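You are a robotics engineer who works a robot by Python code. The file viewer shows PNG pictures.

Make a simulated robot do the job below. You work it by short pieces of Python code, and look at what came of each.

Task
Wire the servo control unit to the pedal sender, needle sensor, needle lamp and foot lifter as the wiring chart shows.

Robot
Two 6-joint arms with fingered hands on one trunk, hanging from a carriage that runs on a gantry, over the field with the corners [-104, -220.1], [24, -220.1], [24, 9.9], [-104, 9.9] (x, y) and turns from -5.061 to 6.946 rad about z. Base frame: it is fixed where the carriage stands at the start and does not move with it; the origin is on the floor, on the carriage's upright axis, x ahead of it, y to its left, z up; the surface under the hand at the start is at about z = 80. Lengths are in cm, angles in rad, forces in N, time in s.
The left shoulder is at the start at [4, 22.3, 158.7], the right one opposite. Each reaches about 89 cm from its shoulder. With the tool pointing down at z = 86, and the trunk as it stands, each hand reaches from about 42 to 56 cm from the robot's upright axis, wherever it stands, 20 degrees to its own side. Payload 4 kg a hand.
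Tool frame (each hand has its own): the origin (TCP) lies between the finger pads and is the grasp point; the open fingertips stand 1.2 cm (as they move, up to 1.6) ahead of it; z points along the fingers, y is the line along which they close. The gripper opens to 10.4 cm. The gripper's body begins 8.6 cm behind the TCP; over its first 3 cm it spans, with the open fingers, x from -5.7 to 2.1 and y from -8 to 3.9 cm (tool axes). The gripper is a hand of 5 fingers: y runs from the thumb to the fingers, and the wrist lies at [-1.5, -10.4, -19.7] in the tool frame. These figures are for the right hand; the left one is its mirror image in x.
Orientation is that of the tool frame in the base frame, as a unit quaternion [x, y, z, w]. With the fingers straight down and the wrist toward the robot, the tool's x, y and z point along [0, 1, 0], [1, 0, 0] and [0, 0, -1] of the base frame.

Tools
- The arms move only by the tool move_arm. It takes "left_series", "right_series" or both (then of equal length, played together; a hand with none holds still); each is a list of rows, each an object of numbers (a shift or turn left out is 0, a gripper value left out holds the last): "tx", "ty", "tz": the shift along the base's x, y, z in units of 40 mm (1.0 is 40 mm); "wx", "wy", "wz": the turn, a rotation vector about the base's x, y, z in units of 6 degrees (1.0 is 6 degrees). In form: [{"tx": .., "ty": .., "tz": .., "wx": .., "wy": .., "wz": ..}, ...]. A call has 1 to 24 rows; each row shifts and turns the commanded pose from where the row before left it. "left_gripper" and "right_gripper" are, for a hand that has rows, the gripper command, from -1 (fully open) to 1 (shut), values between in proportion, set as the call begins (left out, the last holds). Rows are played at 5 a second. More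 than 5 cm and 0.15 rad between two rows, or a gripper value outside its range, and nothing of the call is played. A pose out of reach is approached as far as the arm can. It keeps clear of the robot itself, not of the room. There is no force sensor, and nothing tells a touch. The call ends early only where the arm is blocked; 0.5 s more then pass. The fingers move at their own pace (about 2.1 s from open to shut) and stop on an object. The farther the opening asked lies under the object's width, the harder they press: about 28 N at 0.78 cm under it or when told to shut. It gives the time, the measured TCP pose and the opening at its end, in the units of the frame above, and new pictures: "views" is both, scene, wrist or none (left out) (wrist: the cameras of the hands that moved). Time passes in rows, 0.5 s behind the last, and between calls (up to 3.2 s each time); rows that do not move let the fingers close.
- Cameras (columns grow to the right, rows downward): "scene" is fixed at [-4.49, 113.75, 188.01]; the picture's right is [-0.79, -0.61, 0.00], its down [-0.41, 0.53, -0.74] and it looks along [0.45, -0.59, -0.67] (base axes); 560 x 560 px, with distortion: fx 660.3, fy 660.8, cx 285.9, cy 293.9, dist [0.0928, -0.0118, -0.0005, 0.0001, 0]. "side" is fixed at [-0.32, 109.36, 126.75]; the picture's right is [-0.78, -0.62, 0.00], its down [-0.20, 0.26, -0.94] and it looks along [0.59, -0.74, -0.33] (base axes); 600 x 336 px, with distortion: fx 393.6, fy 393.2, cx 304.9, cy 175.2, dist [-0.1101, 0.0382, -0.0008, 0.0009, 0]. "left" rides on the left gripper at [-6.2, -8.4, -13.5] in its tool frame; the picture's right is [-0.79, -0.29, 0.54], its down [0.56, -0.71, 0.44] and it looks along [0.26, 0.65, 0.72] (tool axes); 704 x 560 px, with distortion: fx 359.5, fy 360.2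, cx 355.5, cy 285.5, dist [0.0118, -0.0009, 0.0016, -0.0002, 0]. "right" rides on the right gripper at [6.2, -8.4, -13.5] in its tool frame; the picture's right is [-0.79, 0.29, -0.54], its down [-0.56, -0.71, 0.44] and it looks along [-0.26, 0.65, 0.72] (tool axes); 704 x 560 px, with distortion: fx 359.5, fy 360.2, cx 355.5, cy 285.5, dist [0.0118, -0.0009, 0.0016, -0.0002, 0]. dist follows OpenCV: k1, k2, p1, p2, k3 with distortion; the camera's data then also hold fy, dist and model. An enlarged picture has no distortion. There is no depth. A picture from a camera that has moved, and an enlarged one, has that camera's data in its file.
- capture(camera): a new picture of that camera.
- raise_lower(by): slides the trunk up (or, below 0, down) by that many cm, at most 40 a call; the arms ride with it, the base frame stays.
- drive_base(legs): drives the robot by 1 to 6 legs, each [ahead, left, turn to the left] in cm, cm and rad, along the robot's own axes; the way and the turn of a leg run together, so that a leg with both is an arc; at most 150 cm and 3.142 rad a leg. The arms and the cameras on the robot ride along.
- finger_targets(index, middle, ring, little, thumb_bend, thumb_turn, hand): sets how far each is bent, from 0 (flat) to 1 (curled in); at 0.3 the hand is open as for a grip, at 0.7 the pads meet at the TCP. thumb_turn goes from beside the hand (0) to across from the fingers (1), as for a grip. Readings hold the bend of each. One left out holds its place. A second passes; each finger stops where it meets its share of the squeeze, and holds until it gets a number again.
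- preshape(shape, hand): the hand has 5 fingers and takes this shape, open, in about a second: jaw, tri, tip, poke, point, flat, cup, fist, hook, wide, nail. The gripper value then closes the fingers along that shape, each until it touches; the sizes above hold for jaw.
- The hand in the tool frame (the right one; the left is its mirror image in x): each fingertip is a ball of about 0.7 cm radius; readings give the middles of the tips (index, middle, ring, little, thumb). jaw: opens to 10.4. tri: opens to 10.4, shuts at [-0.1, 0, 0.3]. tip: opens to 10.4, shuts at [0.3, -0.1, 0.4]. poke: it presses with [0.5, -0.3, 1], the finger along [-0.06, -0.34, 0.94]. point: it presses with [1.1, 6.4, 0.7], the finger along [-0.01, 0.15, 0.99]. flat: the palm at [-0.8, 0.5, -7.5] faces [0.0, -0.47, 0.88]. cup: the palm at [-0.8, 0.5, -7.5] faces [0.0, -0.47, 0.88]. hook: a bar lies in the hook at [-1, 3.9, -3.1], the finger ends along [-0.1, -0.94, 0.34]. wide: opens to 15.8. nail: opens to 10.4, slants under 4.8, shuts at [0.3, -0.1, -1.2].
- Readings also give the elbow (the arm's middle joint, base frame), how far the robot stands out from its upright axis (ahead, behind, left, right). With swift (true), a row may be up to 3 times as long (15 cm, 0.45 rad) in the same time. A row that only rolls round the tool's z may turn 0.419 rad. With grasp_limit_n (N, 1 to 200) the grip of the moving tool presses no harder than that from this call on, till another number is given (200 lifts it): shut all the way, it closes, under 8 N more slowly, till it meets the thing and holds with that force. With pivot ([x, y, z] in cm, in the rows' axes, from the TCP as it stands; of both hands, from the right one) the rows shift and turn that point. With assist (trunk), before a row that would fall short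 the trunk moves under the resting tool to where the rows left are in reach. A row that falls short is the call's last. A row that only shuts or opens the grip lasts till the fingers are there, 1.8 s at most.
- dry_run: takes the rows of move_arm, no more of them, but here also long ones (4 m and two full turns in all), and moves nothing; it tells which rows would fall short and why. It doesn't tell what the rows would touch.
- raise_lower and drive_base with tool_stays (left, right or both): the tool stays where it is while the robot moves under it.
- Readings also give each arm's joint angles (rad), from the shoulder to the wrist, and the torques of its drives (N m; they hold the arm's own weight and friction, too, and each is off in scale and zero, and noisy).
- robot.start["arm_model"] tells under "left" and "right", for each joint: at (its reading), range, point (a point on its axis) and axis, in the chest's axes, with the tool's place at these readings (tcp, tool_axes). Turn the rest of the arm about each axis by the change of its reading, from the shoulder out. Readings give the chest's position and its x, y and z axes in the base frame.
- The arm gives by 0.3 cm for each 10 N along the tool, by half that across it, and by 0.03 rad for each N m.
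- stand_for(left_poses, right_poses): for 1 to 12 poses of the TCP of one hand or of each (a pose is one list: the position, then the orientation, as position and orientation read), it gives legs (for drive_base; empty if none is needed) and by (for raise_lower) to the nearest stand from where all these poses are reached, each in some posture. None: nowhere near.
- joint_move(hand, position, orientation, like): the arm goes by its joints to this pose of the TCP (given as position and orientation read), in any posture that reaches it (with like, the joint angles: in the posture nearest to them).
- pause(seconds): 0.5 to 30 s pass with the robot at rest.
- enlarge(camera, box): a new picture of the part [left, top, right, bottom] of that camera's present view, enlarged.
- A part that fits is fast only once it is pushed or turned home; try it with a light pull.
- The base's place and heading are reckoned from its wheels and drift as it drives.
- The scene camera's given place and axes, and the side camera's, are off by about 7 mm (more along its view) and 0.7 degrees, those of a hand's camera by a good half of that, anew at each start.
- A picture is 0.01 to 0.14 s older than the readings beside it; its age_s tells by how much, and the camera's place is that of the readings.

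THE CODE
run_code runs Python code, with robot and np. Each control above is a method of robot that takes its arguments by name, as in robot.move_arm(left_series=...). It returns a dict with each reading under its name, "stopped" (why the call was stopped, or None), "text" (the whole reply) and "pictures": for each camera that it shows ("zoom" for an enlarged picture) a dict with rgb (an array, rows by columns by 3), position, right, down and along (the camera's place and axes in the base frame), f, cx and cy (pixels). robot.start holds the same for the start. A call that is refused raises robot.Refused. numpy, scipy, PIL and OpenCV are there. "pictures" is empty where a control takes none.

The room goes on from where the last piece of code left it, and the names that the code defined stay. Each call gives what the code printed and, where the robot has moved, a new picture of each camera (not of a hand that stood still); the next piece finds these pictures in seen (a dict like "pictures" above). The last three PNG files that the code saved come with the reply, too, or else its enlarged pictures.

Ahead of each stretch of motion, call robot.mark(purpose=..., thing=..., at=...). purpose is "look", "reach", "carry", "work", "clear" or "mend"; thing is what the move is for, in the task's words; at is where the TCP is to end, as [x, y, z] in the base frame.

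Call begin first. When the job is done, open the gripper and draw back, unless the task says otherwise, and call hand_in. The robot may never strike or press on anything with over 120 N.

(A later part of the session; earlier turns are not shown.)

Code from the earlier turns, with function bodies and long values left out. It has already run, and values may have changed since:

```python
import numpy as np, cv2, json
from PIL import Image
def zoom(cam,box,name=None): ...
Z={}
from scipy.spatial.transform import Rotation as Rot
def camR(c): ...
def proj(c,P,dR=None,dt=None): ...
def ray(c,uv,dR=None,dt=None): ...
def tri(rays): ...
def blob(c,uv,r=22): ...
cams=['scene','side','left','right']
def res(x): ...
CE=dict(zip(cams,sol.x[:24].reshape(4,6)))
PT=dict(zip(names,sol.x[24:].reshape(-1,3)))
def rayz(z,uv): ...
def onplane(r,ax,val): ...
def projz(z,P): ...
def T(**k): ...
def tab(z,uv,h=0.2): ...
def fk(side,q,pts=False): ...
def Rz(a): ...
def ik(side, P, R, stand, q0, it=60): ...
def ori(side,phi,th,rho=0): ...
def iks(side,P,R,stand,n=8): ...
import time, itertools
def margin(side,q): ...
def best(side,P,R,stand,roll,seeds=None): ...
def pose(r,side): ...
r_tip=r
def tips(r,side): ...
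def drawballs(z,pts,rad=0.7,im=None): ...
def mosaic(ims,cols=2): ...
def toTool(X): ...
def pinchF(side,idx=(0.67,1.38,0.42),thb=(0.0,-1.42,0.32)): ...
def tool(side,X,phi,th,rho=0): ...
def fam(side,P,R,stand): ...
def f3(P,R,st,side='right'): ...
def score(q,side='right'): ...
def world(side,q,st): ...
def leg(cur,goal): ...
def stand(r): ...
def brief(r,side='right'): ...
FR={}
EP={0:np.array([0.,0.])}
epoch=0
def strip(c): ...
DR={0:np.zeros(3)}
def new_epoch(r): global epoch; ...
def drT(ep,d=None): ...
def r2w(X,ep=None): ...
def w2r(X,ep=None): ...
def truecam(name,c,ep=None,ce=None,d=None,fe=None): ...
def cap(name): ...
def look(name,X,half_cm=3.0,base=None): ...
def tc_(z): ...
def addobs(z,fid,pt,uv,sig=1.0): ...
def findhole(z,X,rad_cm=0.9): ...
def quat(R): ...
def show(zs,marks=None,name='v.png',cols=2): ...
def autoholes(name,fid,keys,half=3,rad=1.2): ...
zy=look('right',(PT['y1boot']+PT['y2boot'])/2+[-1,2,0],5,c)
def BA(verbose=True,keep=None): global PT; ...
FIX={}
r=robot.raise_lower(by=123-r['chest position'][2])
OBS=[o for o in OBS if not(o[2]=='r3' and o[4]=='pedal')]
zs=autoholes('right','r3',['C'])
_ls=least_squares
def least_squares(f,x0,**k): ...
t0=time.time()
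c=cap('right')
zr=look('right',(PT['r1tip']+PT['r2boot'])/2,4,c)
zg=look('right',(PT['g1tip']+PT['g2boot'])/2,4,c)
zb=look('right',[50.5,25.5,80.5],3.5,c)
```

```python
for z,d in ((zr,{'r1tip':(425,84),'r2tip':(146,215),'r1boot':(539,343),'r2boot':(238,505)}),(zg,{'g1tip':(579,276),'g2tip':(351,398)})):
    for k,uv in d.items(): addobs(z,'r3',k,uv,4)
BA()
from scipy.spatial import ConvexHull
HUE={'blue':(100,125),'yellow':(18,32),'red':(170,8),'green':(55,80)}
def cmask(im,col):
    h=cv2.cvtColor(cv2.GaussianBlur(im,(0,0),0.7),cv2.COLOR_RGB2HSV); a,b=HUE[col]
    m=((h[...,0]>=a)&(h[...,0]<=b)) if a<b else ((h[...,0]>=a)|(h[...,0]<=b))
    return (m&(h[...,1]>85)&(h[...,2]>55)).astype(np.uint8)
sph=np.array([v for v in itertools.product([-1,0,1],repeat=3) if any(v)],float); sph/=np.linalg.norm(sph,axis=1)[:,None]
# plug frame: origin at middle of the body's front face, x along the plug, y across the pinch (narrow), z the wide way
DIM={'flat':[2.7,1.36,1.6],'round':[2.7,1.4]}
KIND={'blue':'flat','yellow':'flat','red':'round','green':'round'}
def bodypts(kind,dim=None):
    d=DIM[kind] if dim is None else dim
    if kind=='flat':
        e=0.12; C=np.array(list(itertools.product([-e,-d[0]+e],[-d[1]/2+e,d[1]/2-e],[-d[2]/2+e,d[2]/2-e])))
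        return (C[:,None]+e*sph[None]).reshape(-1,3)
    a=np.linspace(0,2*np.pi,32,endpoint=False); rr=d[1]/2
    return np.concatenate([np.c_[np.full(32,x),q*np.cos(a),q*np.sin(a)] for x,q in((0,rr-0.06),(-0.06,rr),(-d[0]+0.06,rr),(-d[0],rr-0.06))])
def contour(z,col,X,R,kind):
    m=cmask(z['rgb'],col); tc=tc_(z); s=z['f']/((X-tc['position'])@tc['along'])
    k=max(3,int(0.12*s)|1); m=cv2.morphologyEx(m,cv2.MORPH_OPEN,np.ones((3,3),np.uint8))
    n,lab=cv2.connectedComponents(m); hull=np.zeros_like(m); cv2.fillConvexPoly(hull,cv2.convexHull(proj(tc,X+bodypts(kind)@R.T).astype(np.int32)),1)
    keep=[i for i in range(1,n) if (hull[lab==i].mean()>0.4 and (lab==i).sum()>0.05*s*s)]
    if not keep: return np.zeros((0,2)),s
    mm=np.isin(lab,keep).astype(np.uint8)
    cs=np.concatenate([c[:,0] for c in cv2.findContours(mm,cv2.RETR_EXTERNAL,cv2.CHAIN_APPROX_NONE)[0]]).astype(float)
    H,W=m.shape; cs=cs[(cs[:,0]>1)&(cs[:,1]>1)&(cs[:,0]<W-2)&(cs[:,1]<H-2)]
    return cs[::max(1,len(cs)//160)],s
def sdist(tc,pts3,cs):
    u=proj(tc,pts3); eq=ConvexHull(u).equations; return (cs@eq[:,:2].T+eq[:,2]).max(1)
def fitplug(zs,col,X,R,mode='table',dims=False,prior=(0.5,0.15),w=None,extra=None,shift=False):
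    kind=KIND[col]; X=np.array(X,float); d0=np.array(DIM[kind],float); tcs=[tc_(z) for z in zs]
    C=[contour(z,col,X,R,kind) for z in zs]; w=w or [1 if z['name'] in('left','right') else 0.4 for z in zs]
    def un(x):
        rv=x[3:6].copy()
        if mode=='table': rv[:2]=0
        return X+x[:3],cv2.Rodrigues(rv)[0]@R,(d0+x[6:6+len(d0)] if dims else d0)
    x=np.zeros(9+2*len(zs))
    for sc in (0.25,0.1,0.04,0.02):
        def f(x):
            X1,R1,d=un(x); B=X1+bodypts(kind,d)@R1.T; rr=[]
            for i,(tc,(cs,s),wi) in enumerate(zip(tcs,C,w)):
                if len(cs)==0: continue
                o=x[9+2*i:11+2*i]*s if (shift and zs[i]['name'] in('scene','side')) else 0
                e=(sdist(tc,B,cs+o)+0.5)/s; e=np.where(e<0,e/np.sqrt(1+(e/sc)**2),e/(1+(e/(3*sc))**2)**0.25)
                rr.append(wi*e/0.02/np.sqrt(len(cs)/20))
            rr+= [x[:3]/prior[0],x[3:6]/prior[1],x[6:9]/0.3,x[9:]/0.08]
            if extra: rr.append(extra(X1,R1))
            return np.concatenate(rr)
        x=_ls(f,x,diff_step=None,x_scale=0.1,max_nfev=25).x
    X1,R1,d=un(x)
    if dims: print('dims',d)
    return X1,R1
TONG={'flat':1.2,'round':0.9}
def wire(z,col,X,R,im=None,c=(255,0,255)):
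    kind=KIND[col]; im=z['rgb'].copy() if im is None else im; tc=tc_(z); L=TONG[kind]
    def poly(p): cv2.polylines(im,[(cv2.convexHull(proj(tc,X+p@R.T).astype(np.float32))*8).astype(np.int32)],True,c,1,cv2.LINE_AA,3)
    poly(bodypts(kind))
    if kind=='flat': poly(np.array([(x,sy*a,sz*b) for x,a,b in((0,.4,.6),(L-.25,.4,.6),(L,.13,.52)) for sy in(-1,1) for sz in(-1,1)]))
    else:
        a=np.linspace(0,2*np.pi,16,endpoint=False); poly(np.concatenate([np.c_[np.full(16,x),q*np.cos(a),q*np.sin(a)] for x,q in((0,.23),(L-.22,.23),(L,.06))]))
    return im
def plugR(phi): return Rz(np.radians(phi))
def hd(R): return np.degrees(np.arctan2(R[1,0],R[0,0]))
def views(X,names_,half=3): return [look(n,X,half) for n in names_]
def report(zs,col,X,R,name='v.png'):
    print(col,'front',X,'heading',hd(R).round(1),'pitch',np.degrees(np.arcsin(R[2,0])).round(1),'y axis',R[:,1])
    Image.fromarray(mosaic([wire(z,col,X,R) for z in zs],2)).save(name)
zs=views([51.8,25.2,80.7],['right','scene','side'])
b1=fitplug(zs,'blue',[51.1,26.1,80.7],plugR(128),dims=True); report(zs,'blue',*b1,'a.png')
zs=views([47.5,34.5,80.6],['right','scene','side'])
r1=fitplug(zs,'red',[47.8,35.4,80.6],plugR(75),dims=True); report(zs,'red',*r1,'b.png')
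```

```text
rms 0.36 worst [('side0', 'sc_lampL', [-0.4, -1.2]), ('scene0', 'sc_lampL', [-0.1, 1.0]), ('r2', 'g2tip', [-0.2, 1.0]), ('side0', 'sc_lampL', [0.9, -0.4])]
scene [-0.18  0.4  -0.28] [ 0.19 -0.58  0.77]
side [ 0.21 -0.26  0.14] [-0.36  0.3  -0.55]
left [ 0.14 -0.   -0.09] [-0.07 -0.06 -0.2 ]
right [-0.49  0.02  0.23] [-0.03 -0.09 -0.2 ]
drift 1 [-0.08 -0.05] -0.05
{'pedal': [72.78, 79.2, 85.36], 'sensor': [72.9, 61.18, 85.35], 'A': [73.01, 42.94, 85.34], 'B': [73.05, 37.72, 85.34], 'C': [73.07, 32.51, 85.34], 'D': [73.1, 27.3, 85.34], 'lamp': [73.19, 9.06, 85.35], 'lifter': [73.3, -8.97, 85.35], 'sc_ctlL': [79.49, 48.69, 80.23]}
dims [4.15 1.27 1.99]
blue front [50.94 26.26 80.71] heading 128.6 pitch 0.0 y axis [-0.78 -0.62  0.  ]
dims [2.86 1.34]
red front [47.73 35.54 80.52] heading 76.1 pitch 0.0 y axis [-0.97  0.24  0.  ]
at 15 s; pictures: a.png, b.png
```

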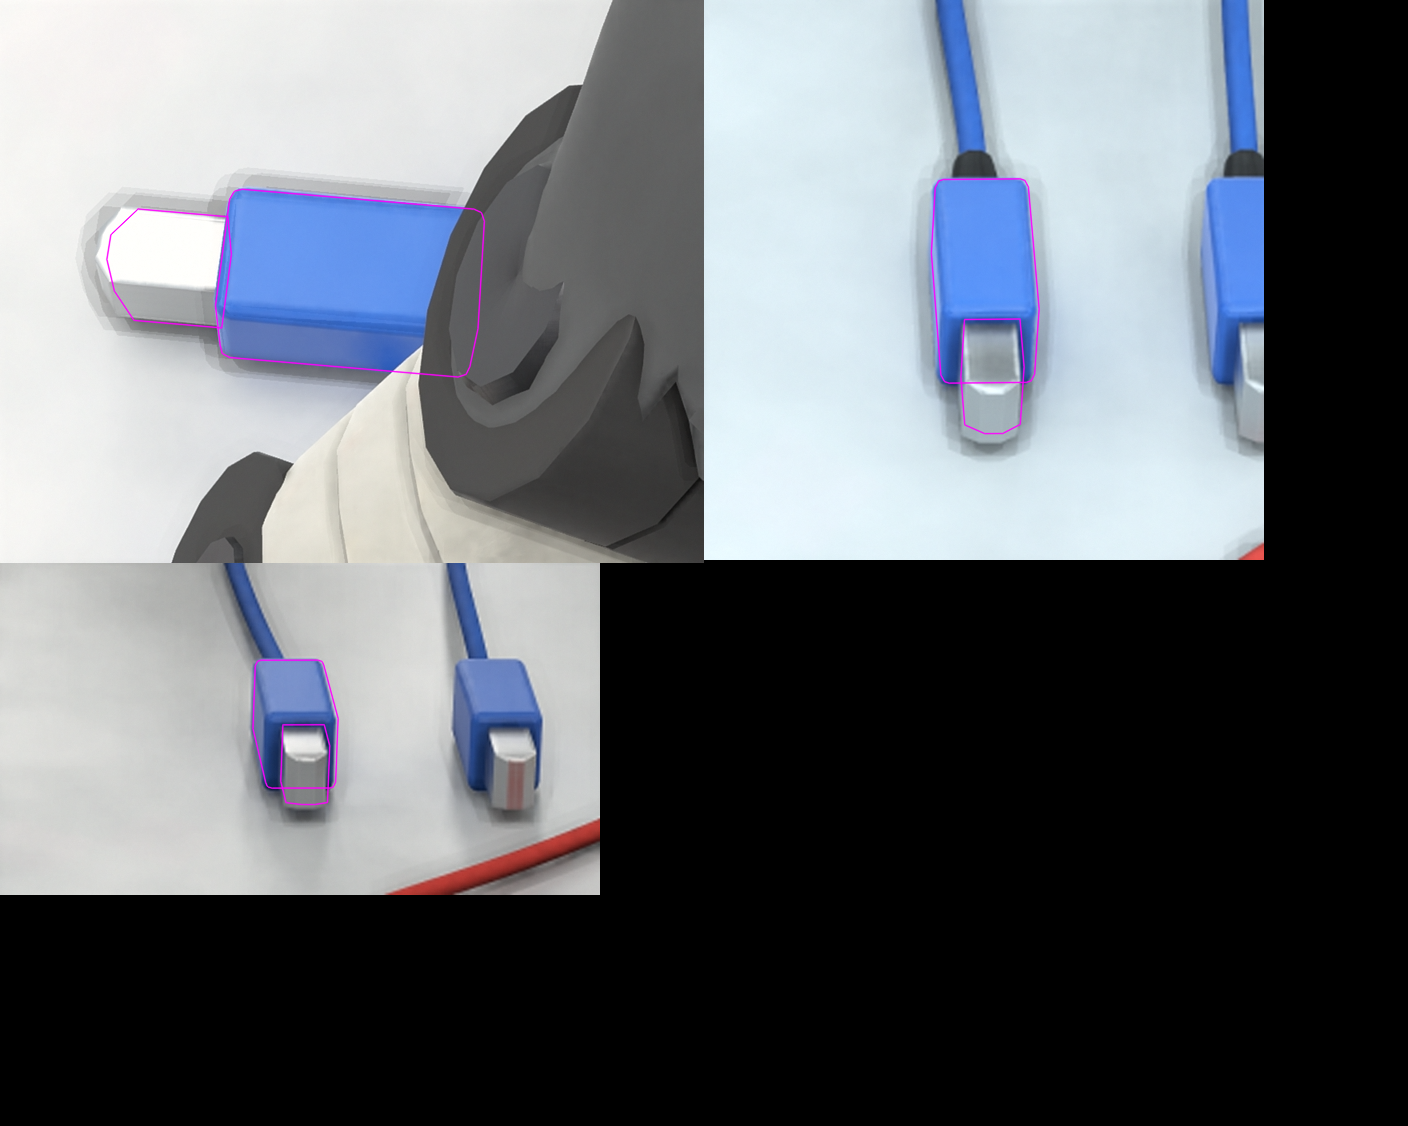

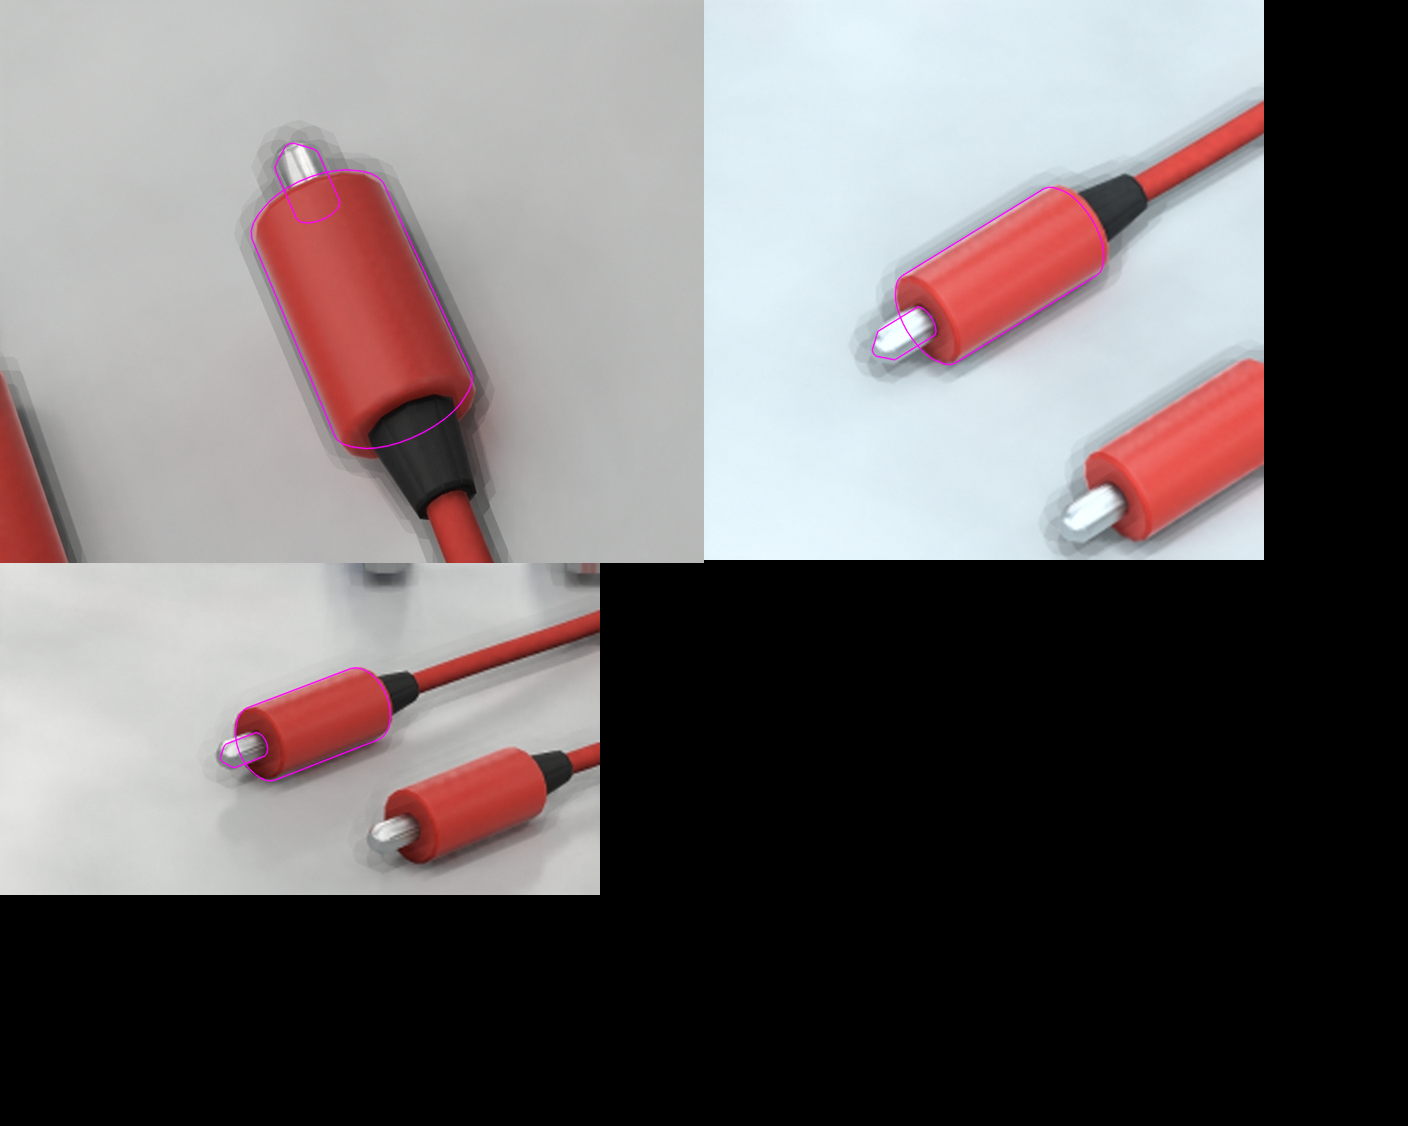

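```python
DIM={'flat':[2.7,1.32,1.6],'round':[2.85,1.35]}; TONG={'flat':1.3,'round':0.95}
def fitplug(zs,col,X,R,mode='table',dims=False,prior=(0.5,0.15),w=None,extra=None,shift=False,scs=(0.3,0.12,0.05,0.025)):
    kind=KIND[col]; X=np.array(X,float); d0=np.array(DIM[kind],float); tcs=[tc_(z) for z in zs]
    C=[contour(z,col,X,R,kind) for z in zs]; w=w or [1 if z['name'] in('left','right') else 0.4 for z in zs]
    def un(x):
        rv=x[3:6].copy()
        if mode=='table': rv[:2]=0
        return X+x[:3],cv2.Rodrigues(rv)[0]@R,(d0+x[6:6+len(d0)] if dims else d0)
    x=np.zeros(9+2*len(zs))
    for sc in scs:
        def f(x):
            X1,R1,d=un(x); B=X1+bodypts(kind,d)@R1.T; rr=[]
            for i,(tc,(cs,s),wi) in enumerate(zip(tcs,C,w)):
                if len(cs)==0: continue
                o=x[9+2*i:11+2*i]*s if (shift and zs[i]['name'] in('scene','side')) else 0
                e=(sdist(tc,B,cs+o)+0.5)/s; e=e/np.sqrt(1+(e/np.where(e<0,min(sc,0.08),2*sc))**2)
                rr.append(wi*e/0.02/np.sqrt(len(cs)/20))
            rr+= [x[:3]/prior[0],x[3:6]/prior[1],x[6:9]/0.3,x[9:]/0.08]
            if extra: rr.append(extra(X1,R1))
            return np.concatenate(rr)
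        x=_ls(f,x,x_scale=0.1,max_nfev=25).x
    X1,R1,d=un(x)
    if dims: print('dims',d)
    return X1,R1
zs=views([51.8,25.2,80.7],['right','scene','side'])
fitplug(zs,'blue',b1[0],b1[1],dims=True)
b1=fitplug(zs,'blue',b1[0],b1[1]); print(b1[0],hd(b1[1]))
def slerp(Ra,Rb,s): return Rot.from_rotvec(Rot.from_matrix(Rb@Ra.T).as_rotvec()*s).as_matrix()@Ra
def torows(P0,R0,seq):
    rows=[]
    for P,R in seq:
        d=(P-P0)/4; w=np.degrees(Rot.from_matrix(R@R0.T).as_rotvec())/6
        rows.append(dict(zip(('tx','ty','tz','wx','wy','wz'),[round(float(a),5) for a in np.r_[d,w]]))); P0,R0=P,R
    return rows
def line(A,B,n,ease=True):
    ss=np.arange(1,n+1)/n
    if ease: ss=0.5*ss+0.5*(1-np.cos(np.pi*ss))/2
    return [(A[0]+(B[0]-A[0])*s,slerp(A[1],B[1],s)) for s in ss]
def check(side,seq,r,verbose=False):
    st=stand(r); q=np.array(r[side+'_joint angles']); worst=9; mx=0; low=999
    for i,(P,R) in enumerate(seq):
        q2,e=ik(side,P,R,st,q); mx=max(mx,np.abs(q2-q).max()); q=q2; m=margin(side,q); worst=min(worst,m if e<0.2 else -e)
        o=world(side,q,st)[2]; low=min(low,o[3,2],o[5,2])
        if verbose: print(i,P,np.delete(q,2),round(e,2),'elbow',o[3])
    print('check: margin',round(worst,2),'max dq',round(mx,2),'lowest elbow/wrist',round(low,1),'end q',q.round(2)); return worst
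def go(side,seq,grip=None,**k):
    global r
    rows=torows(*pose(r,side),seq)
    for i in range(0,len(rows),24):
        a={side+'_series':rows[i:i+24]}
        if grip is not None: a[side+'_gripper']=grip
        r=robot.move_arm(**a,**k)
        if r['stopped']: print(r['text'][:400]); break
    brief(r,side); P,R=pose(r,side); print('  err',P-seq[-1][0],np.degrees(Rot.from_matrix(R@seq[-1][1].T).as_rotvec()),'tips',r[side+'_fingertips'][0],r[side+'_fingertips'][4])
def toolw(side,X,phi,th,rho=0):
    P,R=tool(side,X,phi,th,rho); A,t=drT(epoch); return w2r(P),A.T@R
def gv(op): return float(1-2*op/10.4)
G=b1[0]-1.55*b1[1][:,0]; G[2]=80.85
seq=line(pose(r,'right'),toolw('right',G+[0,0,2.8],hd(b1[1]),30),7); check('right',seq,r)
go('right',seq,grip=gv(2.7))
```

```text
dims [2.8  1.36 1.69]
[50.94 26.28 80.74] 128.8877442641868
check: margin 0.34 max dq 0.03 lowest elbow/wrist 101.1 end q [-0.31  1.02  0.    2.11 -2.46  0.87 -1.91]
t 17.0 stop None pos [52.34, 24.72, 83.72] quat [0.521, 0.813, 0.099, -0.239] open 2.53 q [-0.309, 1.009, 0.0, 2.103, -2.466, 0.876, -1.911] base [4.68, 8.78, 0.95] chest [4.58, 8.71, 122.89]
  err [ 0.12 -0.03 -0.08] [-0.09  0.02 -0.23] tips [0.74, 1.38, 0.33] [0.09, -1.92, 0.27]
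at 17 s; pictures: scene, right, side, 083_zoom.png, 085_zoom.png, 087_zoom.png
```

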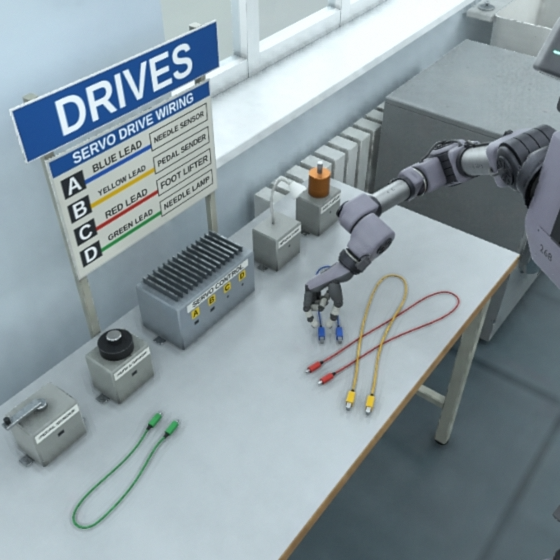

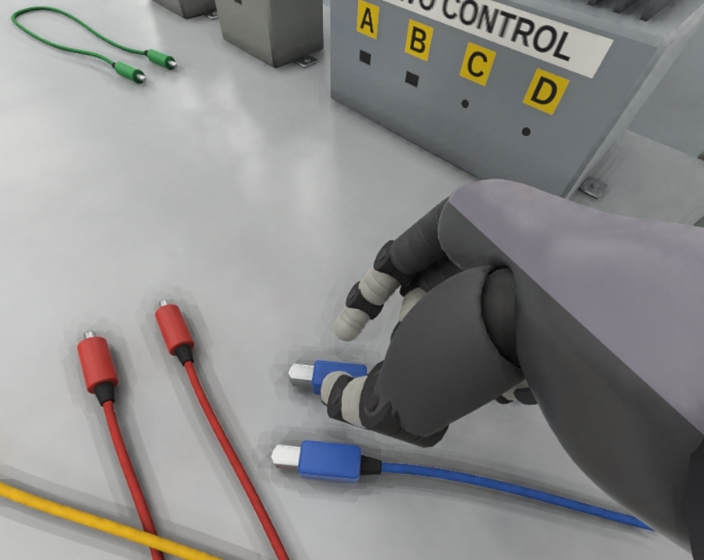

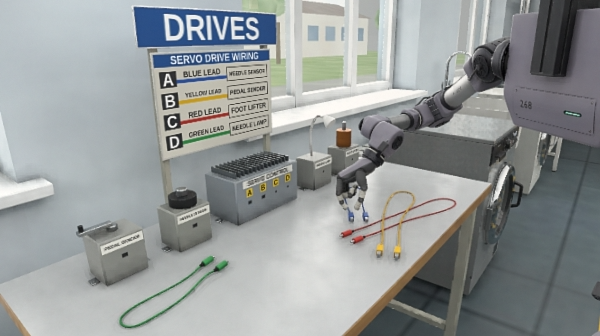

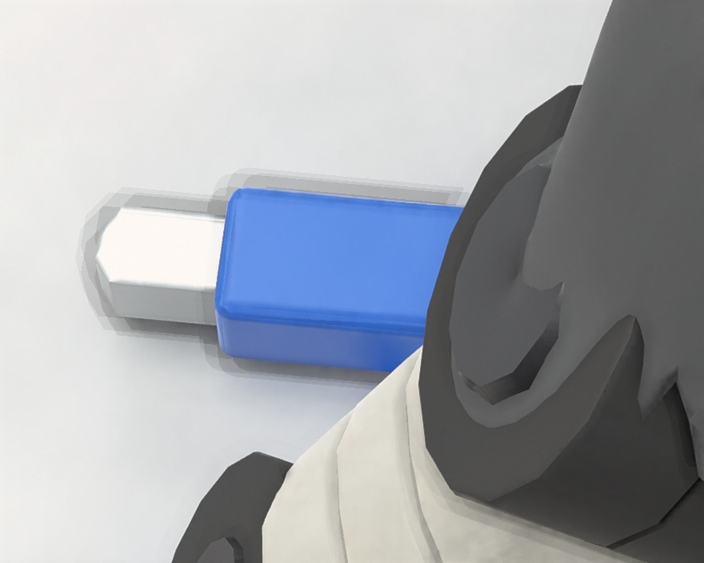

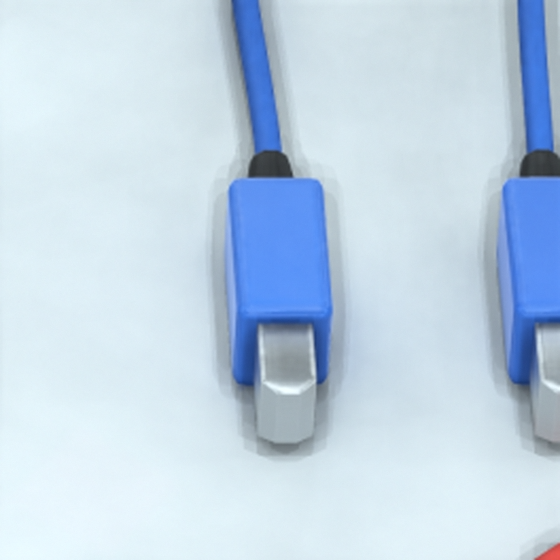

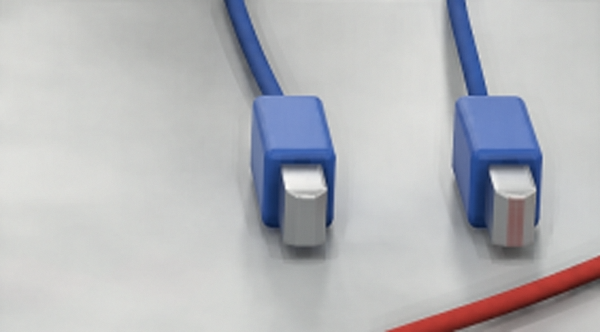

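```python
rr=robot.capture(camera='right'); print(rr['text'][:1500])
def balls(z,im,side,rd=None):
    tc=tc_(z)
    for t in r2w(tips(rd or r,side)[[0,4]]):
        u=proj(tc,t); d=(t-tc['position'])@tc['along']; cv2.circle(im,tuple(int(round(a)) for a in u),int(0.7*z['f']/d),(255,0,0),1,cv2.LINE_AA)
    return im
DIM['flat']=[2.75,1.35,1.65]
zs=views(G+[0,0,1.5],['right','scene','side'],4.5)
b1=fitplug(zs,'blue',*b1); print(b1[0],hd(b1[1]))
Image.fromarray(mosaic([balls(z,wire(z,'blue',*b1),'right') for z in zs],3)).save('a.png')
```

```text
taken
[50.92 26.32 80.69] 128.5309334770249
at 17 s; pictures: none, as the robot has not moved
```

View /workdir/runs/start0/a.png

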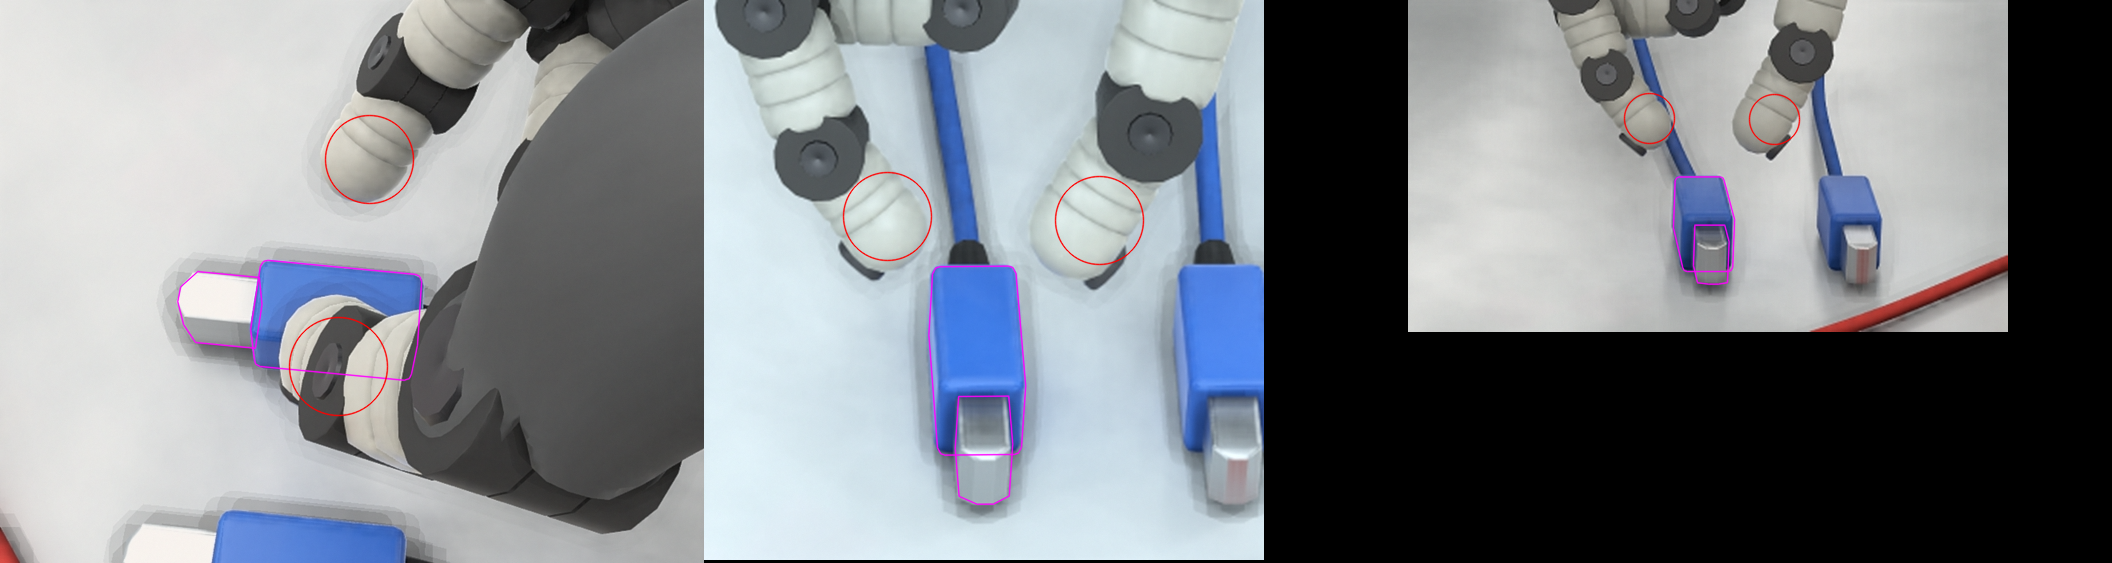

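```python
PF={s:pinchF(s,(0.72,1.3,0.4),(0.08,-1.55,0.35)) for s in ('left','right')}
G=b1[0]-1.55*b1[1][:,0]; G[2]=80.95
robot.mark(purpose='reach',thing='blue lead plug',at=[float(a) for a in G])
seq=line(pose(r,'right'),toolw('right',G,hd(b1[1]),30),6)
go('right',seq,grip=gv(3.2))
zs=views(G,['scene','side'],4)
Image.fromarray(mosaic([balls(z,wire(z,'blue',*b1),'right') for z in zs],2)).save('a.png')
```

```text
t 18.8 stop None pos [52.26, 24.84, 81.11] quat [0.513, 0.819, 0.095, -0.24] open 3.35 q [-0.314, 0.915, 0.0, 2.035, -2.47, 0.843, -2.039] base [4.68, 8.78, 0.95] chest [4.62, 8.73, 122.9]
  err [-0.05  0.06  0.04] [ 0.06 -0.26  0.15] tips [0.66, 2.17, 0.36] [-0.02, -2.43, 0.33]
at 19 s; pictures: scene, right, side, a.png
```

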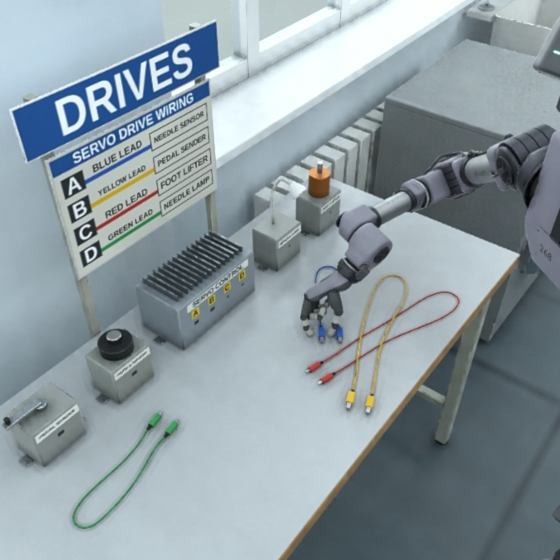

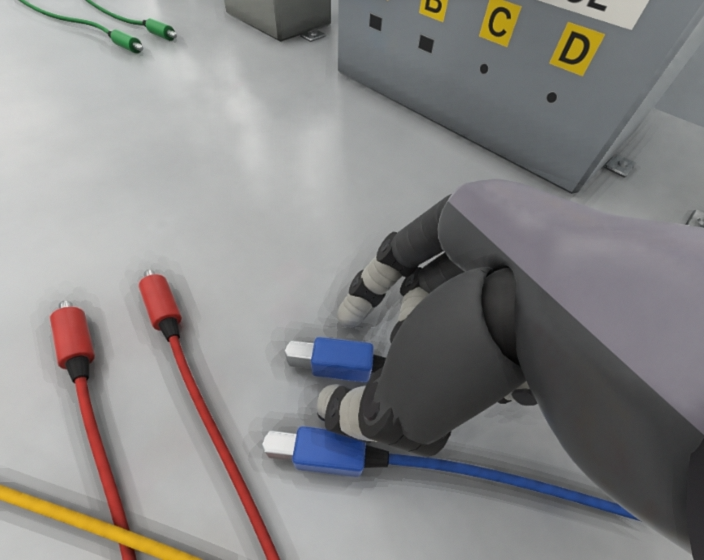

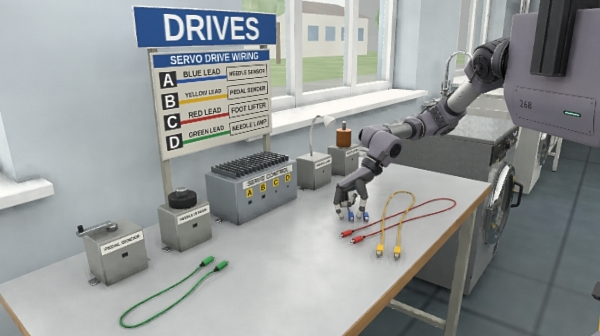

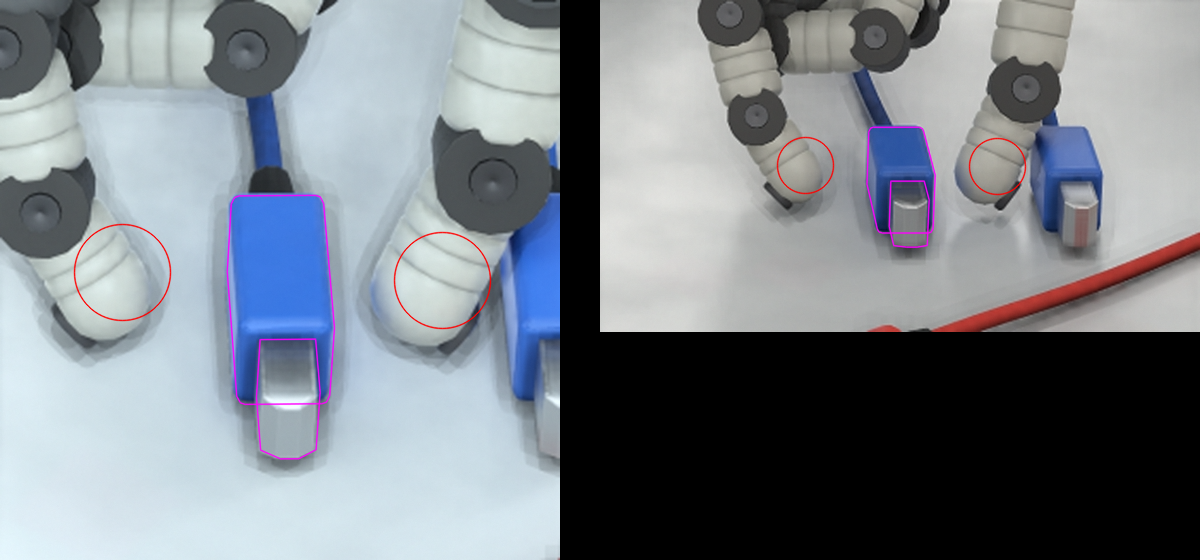

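```python
def grip(side,g,n=1,**k):
    global r
    r=robot.move_arm(**{side+'_series':[{'tx':0}]*n,side+'_gripper':g},**k); brief(r,side); print('  tips',r[side+'_fingertips'][0],r[side+'_fingertips'][4],r[side+'_bend'])
grip('right',1.0)
zs=views(G,['right','scene','side'],3.2)
b1h=fitplug(zs,'blue',*b1,mode='free',shift=True); print(b1h[0],hd(b1h[1]),b1h[1])
Image.fromarray(mosaic([balls(z,wire(z,'blue',*b1h),'right') for z in zs],2)).save('a.png')
```

```text
t 20.0 stop None pos [52.17, 24.92, 81.13] quat [0.514, 0.818, 0.093, -0.242] open 0.53 q [-0.312, 0.918, 0.0, 2.035, -2.463, 0.85, -2.039] base [4.67, 8.77, 0.95] chest [4.6, 8.71, 122.89]
  tips [0.58, 1.0, 0.48] [0.07, -1.55, 0.44] [0.66, 0.93, 0.95, 0.96, 0.66, 1.0]
[50.83 26.28 80.57] 127.76390168385379 [[-0.61 -0.79 -0.04]
 [ 0.79 -0.61  0.06]
 [-0.07  0.01  1.  ]]
at 20 s; pictures: scene, right, side, a.png
```

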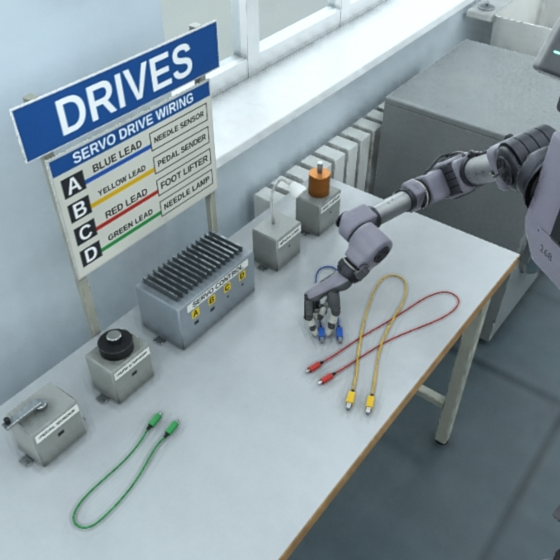

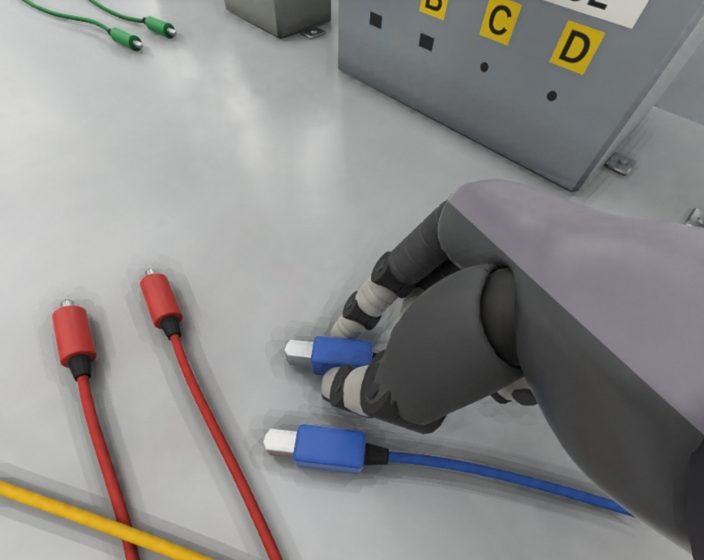

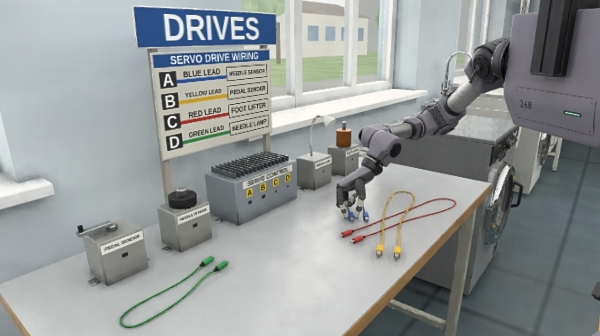

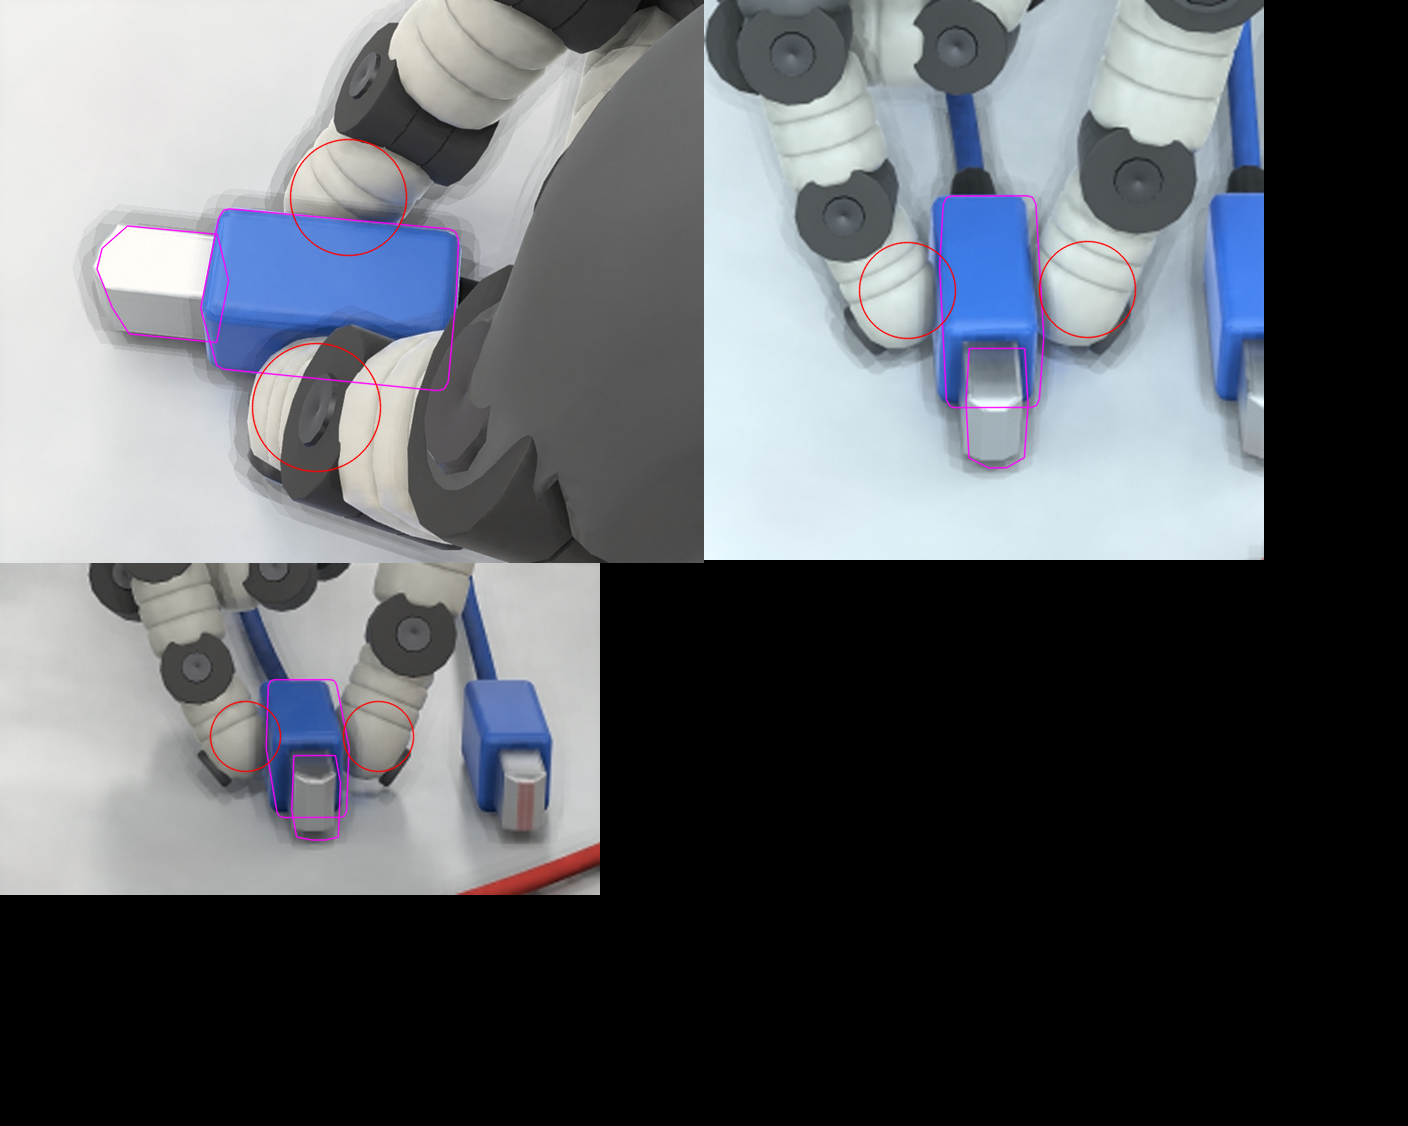

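```python
def toolpose_w(side,rd=None):
    P,R=pose(rd or r,side); A,t=drT(epoch); return A@P+t,A@R
b1h=fitplug(zs,'blue',*b1,mode='table',extra=lambda X,R:np.array([(X[2]-80.7)/0.03])); print(b1h[0],hd(b1h[1]))
Pw,Rw=toolpose_w('right'); HELD=(Rw.T@(b1h[0]-Pw),Rw.T@b1h[1]); print(HELD)
cpos=Pw+Rw@np.array([6.2,-8.4,-13.5])
z1=look('scene',cpos,6); z2=look('side',cpos,6)
show([z1,z2],[cpos],'a.png')
```

```text
[50.76 26.25 80.71] 130.55385129005285
(array([ 1.4 , -0.5 ,  1.34]), array([[ 0.83, -0.25,  0.49],
       [-0.23, -0.97, -0.1 ],
       [ 0.5 , -0.03, -0.87]]))
at 20 s; pictures: a.png
```

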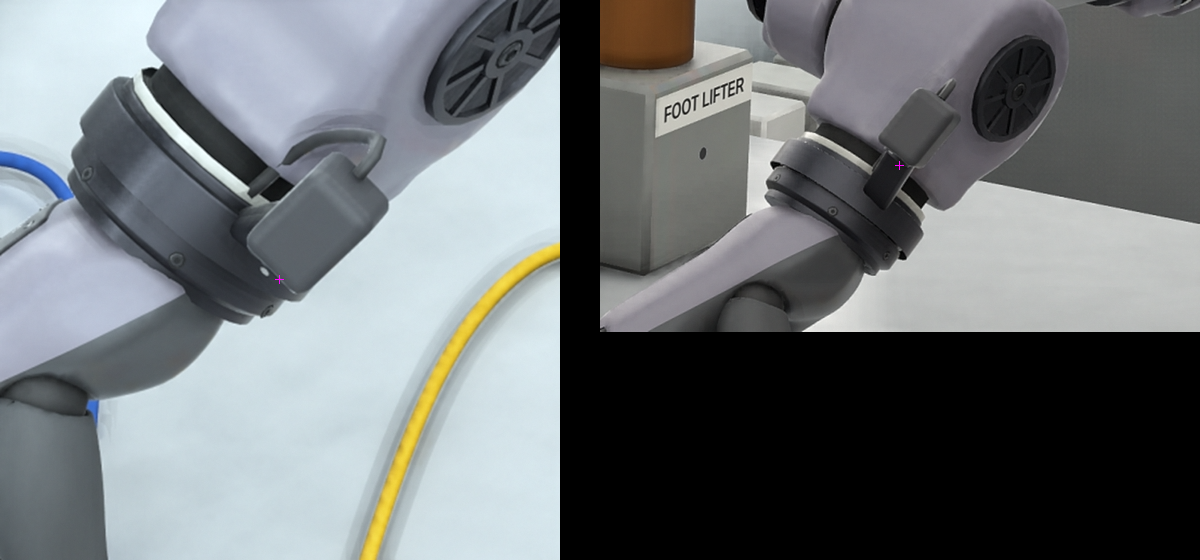

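```python
ZT=79.88
PROX=np.array([[0.6,1.1,0.5,0.8],[0.1,-1.5,0.5,0.9],[-1,3.8,-2.8,.95],[-1,1,-2.3,.85],[-2.9,3.5,-3.4,.95],[-2.7,.8,-3.2,.85],[1.1,3.0,-7.2,1.2],[1,2.9,-3.2,.9],[-4.9,2.6,-4.2,.9],[-4.5,.3,-4,.8],[-4.8,2.2,-7.5,1.1],[0,-4.5,-9,2.0],[0,-3.4,-4.5,1.1],[-1.5,-2,-11,3],[-1.5,-6.3,-14.2,3.8],[-1.5,-10.4,-19.7,5.3],[6.4,-8.9,-14.1,1.1],[6.8,-9.9,-15.2,1.1]])
BOX=[(73.05,86,22.8,47.4,92.7),(75.2,85,23.5,47,93.9),(72.9,82,56.5,65.9,89.7),(73.6,80.3,57.9,64.6,94.2),(72.8,82,74.4,84,89.7),(75,79,78,88,92.5),(73.2,82,4.4,13.7,89.7),(73.3,82,-13.7,-4.3,89.7),(74.3,81,-12.3,-5.6,99)]
def clearance(side,P,R):
    A,t=drT(epoch); pr=PROX.copy()
    if side=='left': pr[:,0]*=-1
    X=(P+pr[:,:3]@R.T)@A.T+t; d=X[:,2]-ZT-pr[:,3]; o=np.full(len(X),99.)
    for x0,x1,y0,y1,zt in BOX:
        o=np.minimum(o,np.linalg.norm(X-np.clip(X,[x0,y0,0],[x1,y1,zt]),axis=1)-pr[:,3])
    o=np.minimum(o,np.linalg.norm(X-[71.5,9.2,102.3],axis=1)-3.2-pr[:,3])
    return d.min(),int(d.argmin()),o.min(),int(o.argmin())
def clear(side,seq):
    c=np.array([clearance(side,*s) for s in seq]); i=c[:,0].argmin(); j=c[:,2].argmin()
    print('table',c[i,0].round(2),'part',int(c[i,1]),'row',i,'| boxes',c[j,2].round(2),'part',int(c[j,3]),'row',j,'| end',c[-1].round(2))
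NH=np.degrees(np.arctan2(PT['lifter'][0]-PT['pedal'][0],PT['pedal'][1]-PT['lifter'][1]))
def sockR(side,rho=90):
    return Rz(np.radians(NH))@Rot.from_rotvec([np.radians(rho)*(1 if side=='right' else -1),0,0]).as_matrix()
def forplug(X,R,H=None):
    H=HELD if H is None else H; Rt=R@H[1].T; P=np.array(X)-Rt@H[0]; A,t=drT(epoch); return w2r(P),A.T@Rt
def bez(pts,s):
    pts=[np.array(p,float) for p in pts]
    while len(pts)>1: pts=[a+(b-a)*s for a,b in zip(pts,pts[1:])]
    return pts[0]
def sstep(s): s=np.clip(s,0,1); return s*s*(3-2*s)
def arc(A,B,c1,c2,r0=0.08,r1=0.92,vmax=3.2,wmax=0.135,acc=0.3):
    # Bezier from A to B, leaving along c1 and arriving from c2; turning between r0 and r1
    ss=np.linspace(0,1,401); Ps=np.array([bez([A[0],A[0]+c1,B[0]+c2,B[0]],s) for s in ss])
    ang=np.linalg.norm(Rot.from_matrix(B[1]@A[1].T).as_rotvec()); us=sstep((ss-r0)/(r1-r0))
    dl=np.linalg.norm(np.diff(Ps,axis=0),axis=1); L=np.r_[0,np.cumsum(dl)]; dist=np.minimum(L,L[-1]-L); v=np.minimum(vmax,0.55+np.sqrt(2*acc*dist))[1:]
    tt=np.r_[0,np.cumsum(np.maximum(dl/v,np.diff(us)*ang/wmax))]; n=int(np.ceil(tt[-1])); si=np.interp(np.arange(1,n+1)/n*tt[-1],tt,ss)
    return [(bez([A[0],A[0]+c1,B[0]+c2,B[0]],s),slerp(A[1],B[1],sstep((s-r0)/(r1-r0)))) for s in si]
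Rs=sockR('right'); nin=Rs[:,0]
pre=forplug(PT['A']-nin*(1.3+1.6),Rs)
seq=arc(pose(r,'right'),pre,np.array([0,0,11.]),np.array([-8,0,4.]),0.1,0.95); print(len(seq)); check('right',seq,r); clear('right',seq)
clear('right',[forplug(PT['A'],Rs)])
rows=torows(*pose(r,'right'),seq); print(robot.dry_run(right_series=rows[:24])['text'])
```

```text
24
check: margin 0.41 max dq 0.11 lowest elbow/wrist 93.3 end q [ 0.24  0.46  0.    1.41 -2.3   0.83 -0.19]
table 1.08 part 2 row 23 | boxes 3.31 part 1 row 23 | end [1.08 2.   3.31 1.  ]
table 1.08 part 2 row 0 | boxes 0.41 part 1 row 0 | end [1.08 2.   0.41 1.  ]
every row is in reach
right fingertips at the last pose, as now bent (base frame): [[68.8, 42.6, 84.0], [65.2, 38.7, 85.9], [63.6, 38.8, 86.6], [62.0, 38.9, 87.3], [68.9, 42.5, 86.5]]
at 20 s; pictures: scene, side
```

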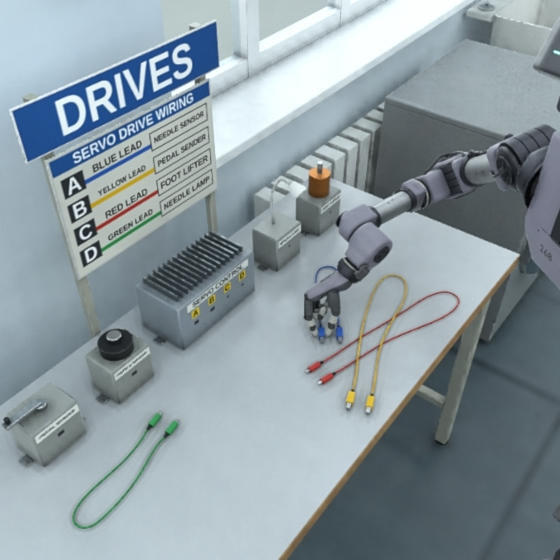

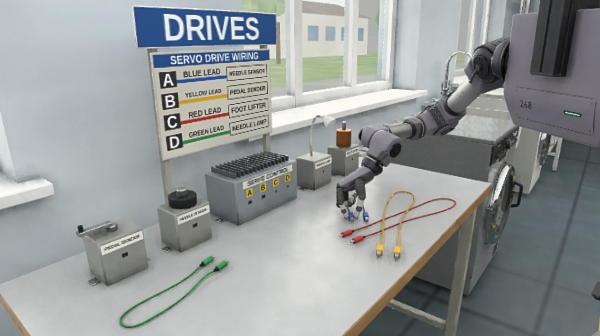

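```python
robot.mark(purpose='carry',thing='blue lead plug to socket A of the servo control unit',at=[float(a) for a in forplug(PT['A'],Rs)[0]])
go('right',seq)
def heldw(side):
    Pw,Rw=toolpose_w(side); return Pw+Rw@HELD[0],Rw@HELD[1]
Xh,Rh=heldw('right')
zs=views((Xh+PT['A'])/2+[-0.6,0,0],['right','scene','side'],3.3)
Image.fromarray(mosaic([wire(z,'blue',Xh,Rh) for z in zs],2)).save('a.png')
```

```text
t 25.3 stop None pos [68.29, 42.36, 85.03] quat [-0.667, 0.268, -0.097, 0.688] open 0.73 q [0.237, 0.457, 0.0, 1.414, -2.309, 0.822, -0.182] base [4.68, 8.78, 0.95] chest [4.58, 8.72, 122.89]
  err [ 0.08 -0.23 -0.22] [-0.31 -0.42 -0.3 ] tips [0.66, 0.89, 0.41] [-0.21, -1.29, 0.29]
at 25 s; pictures: scene, right, side, a.png
```

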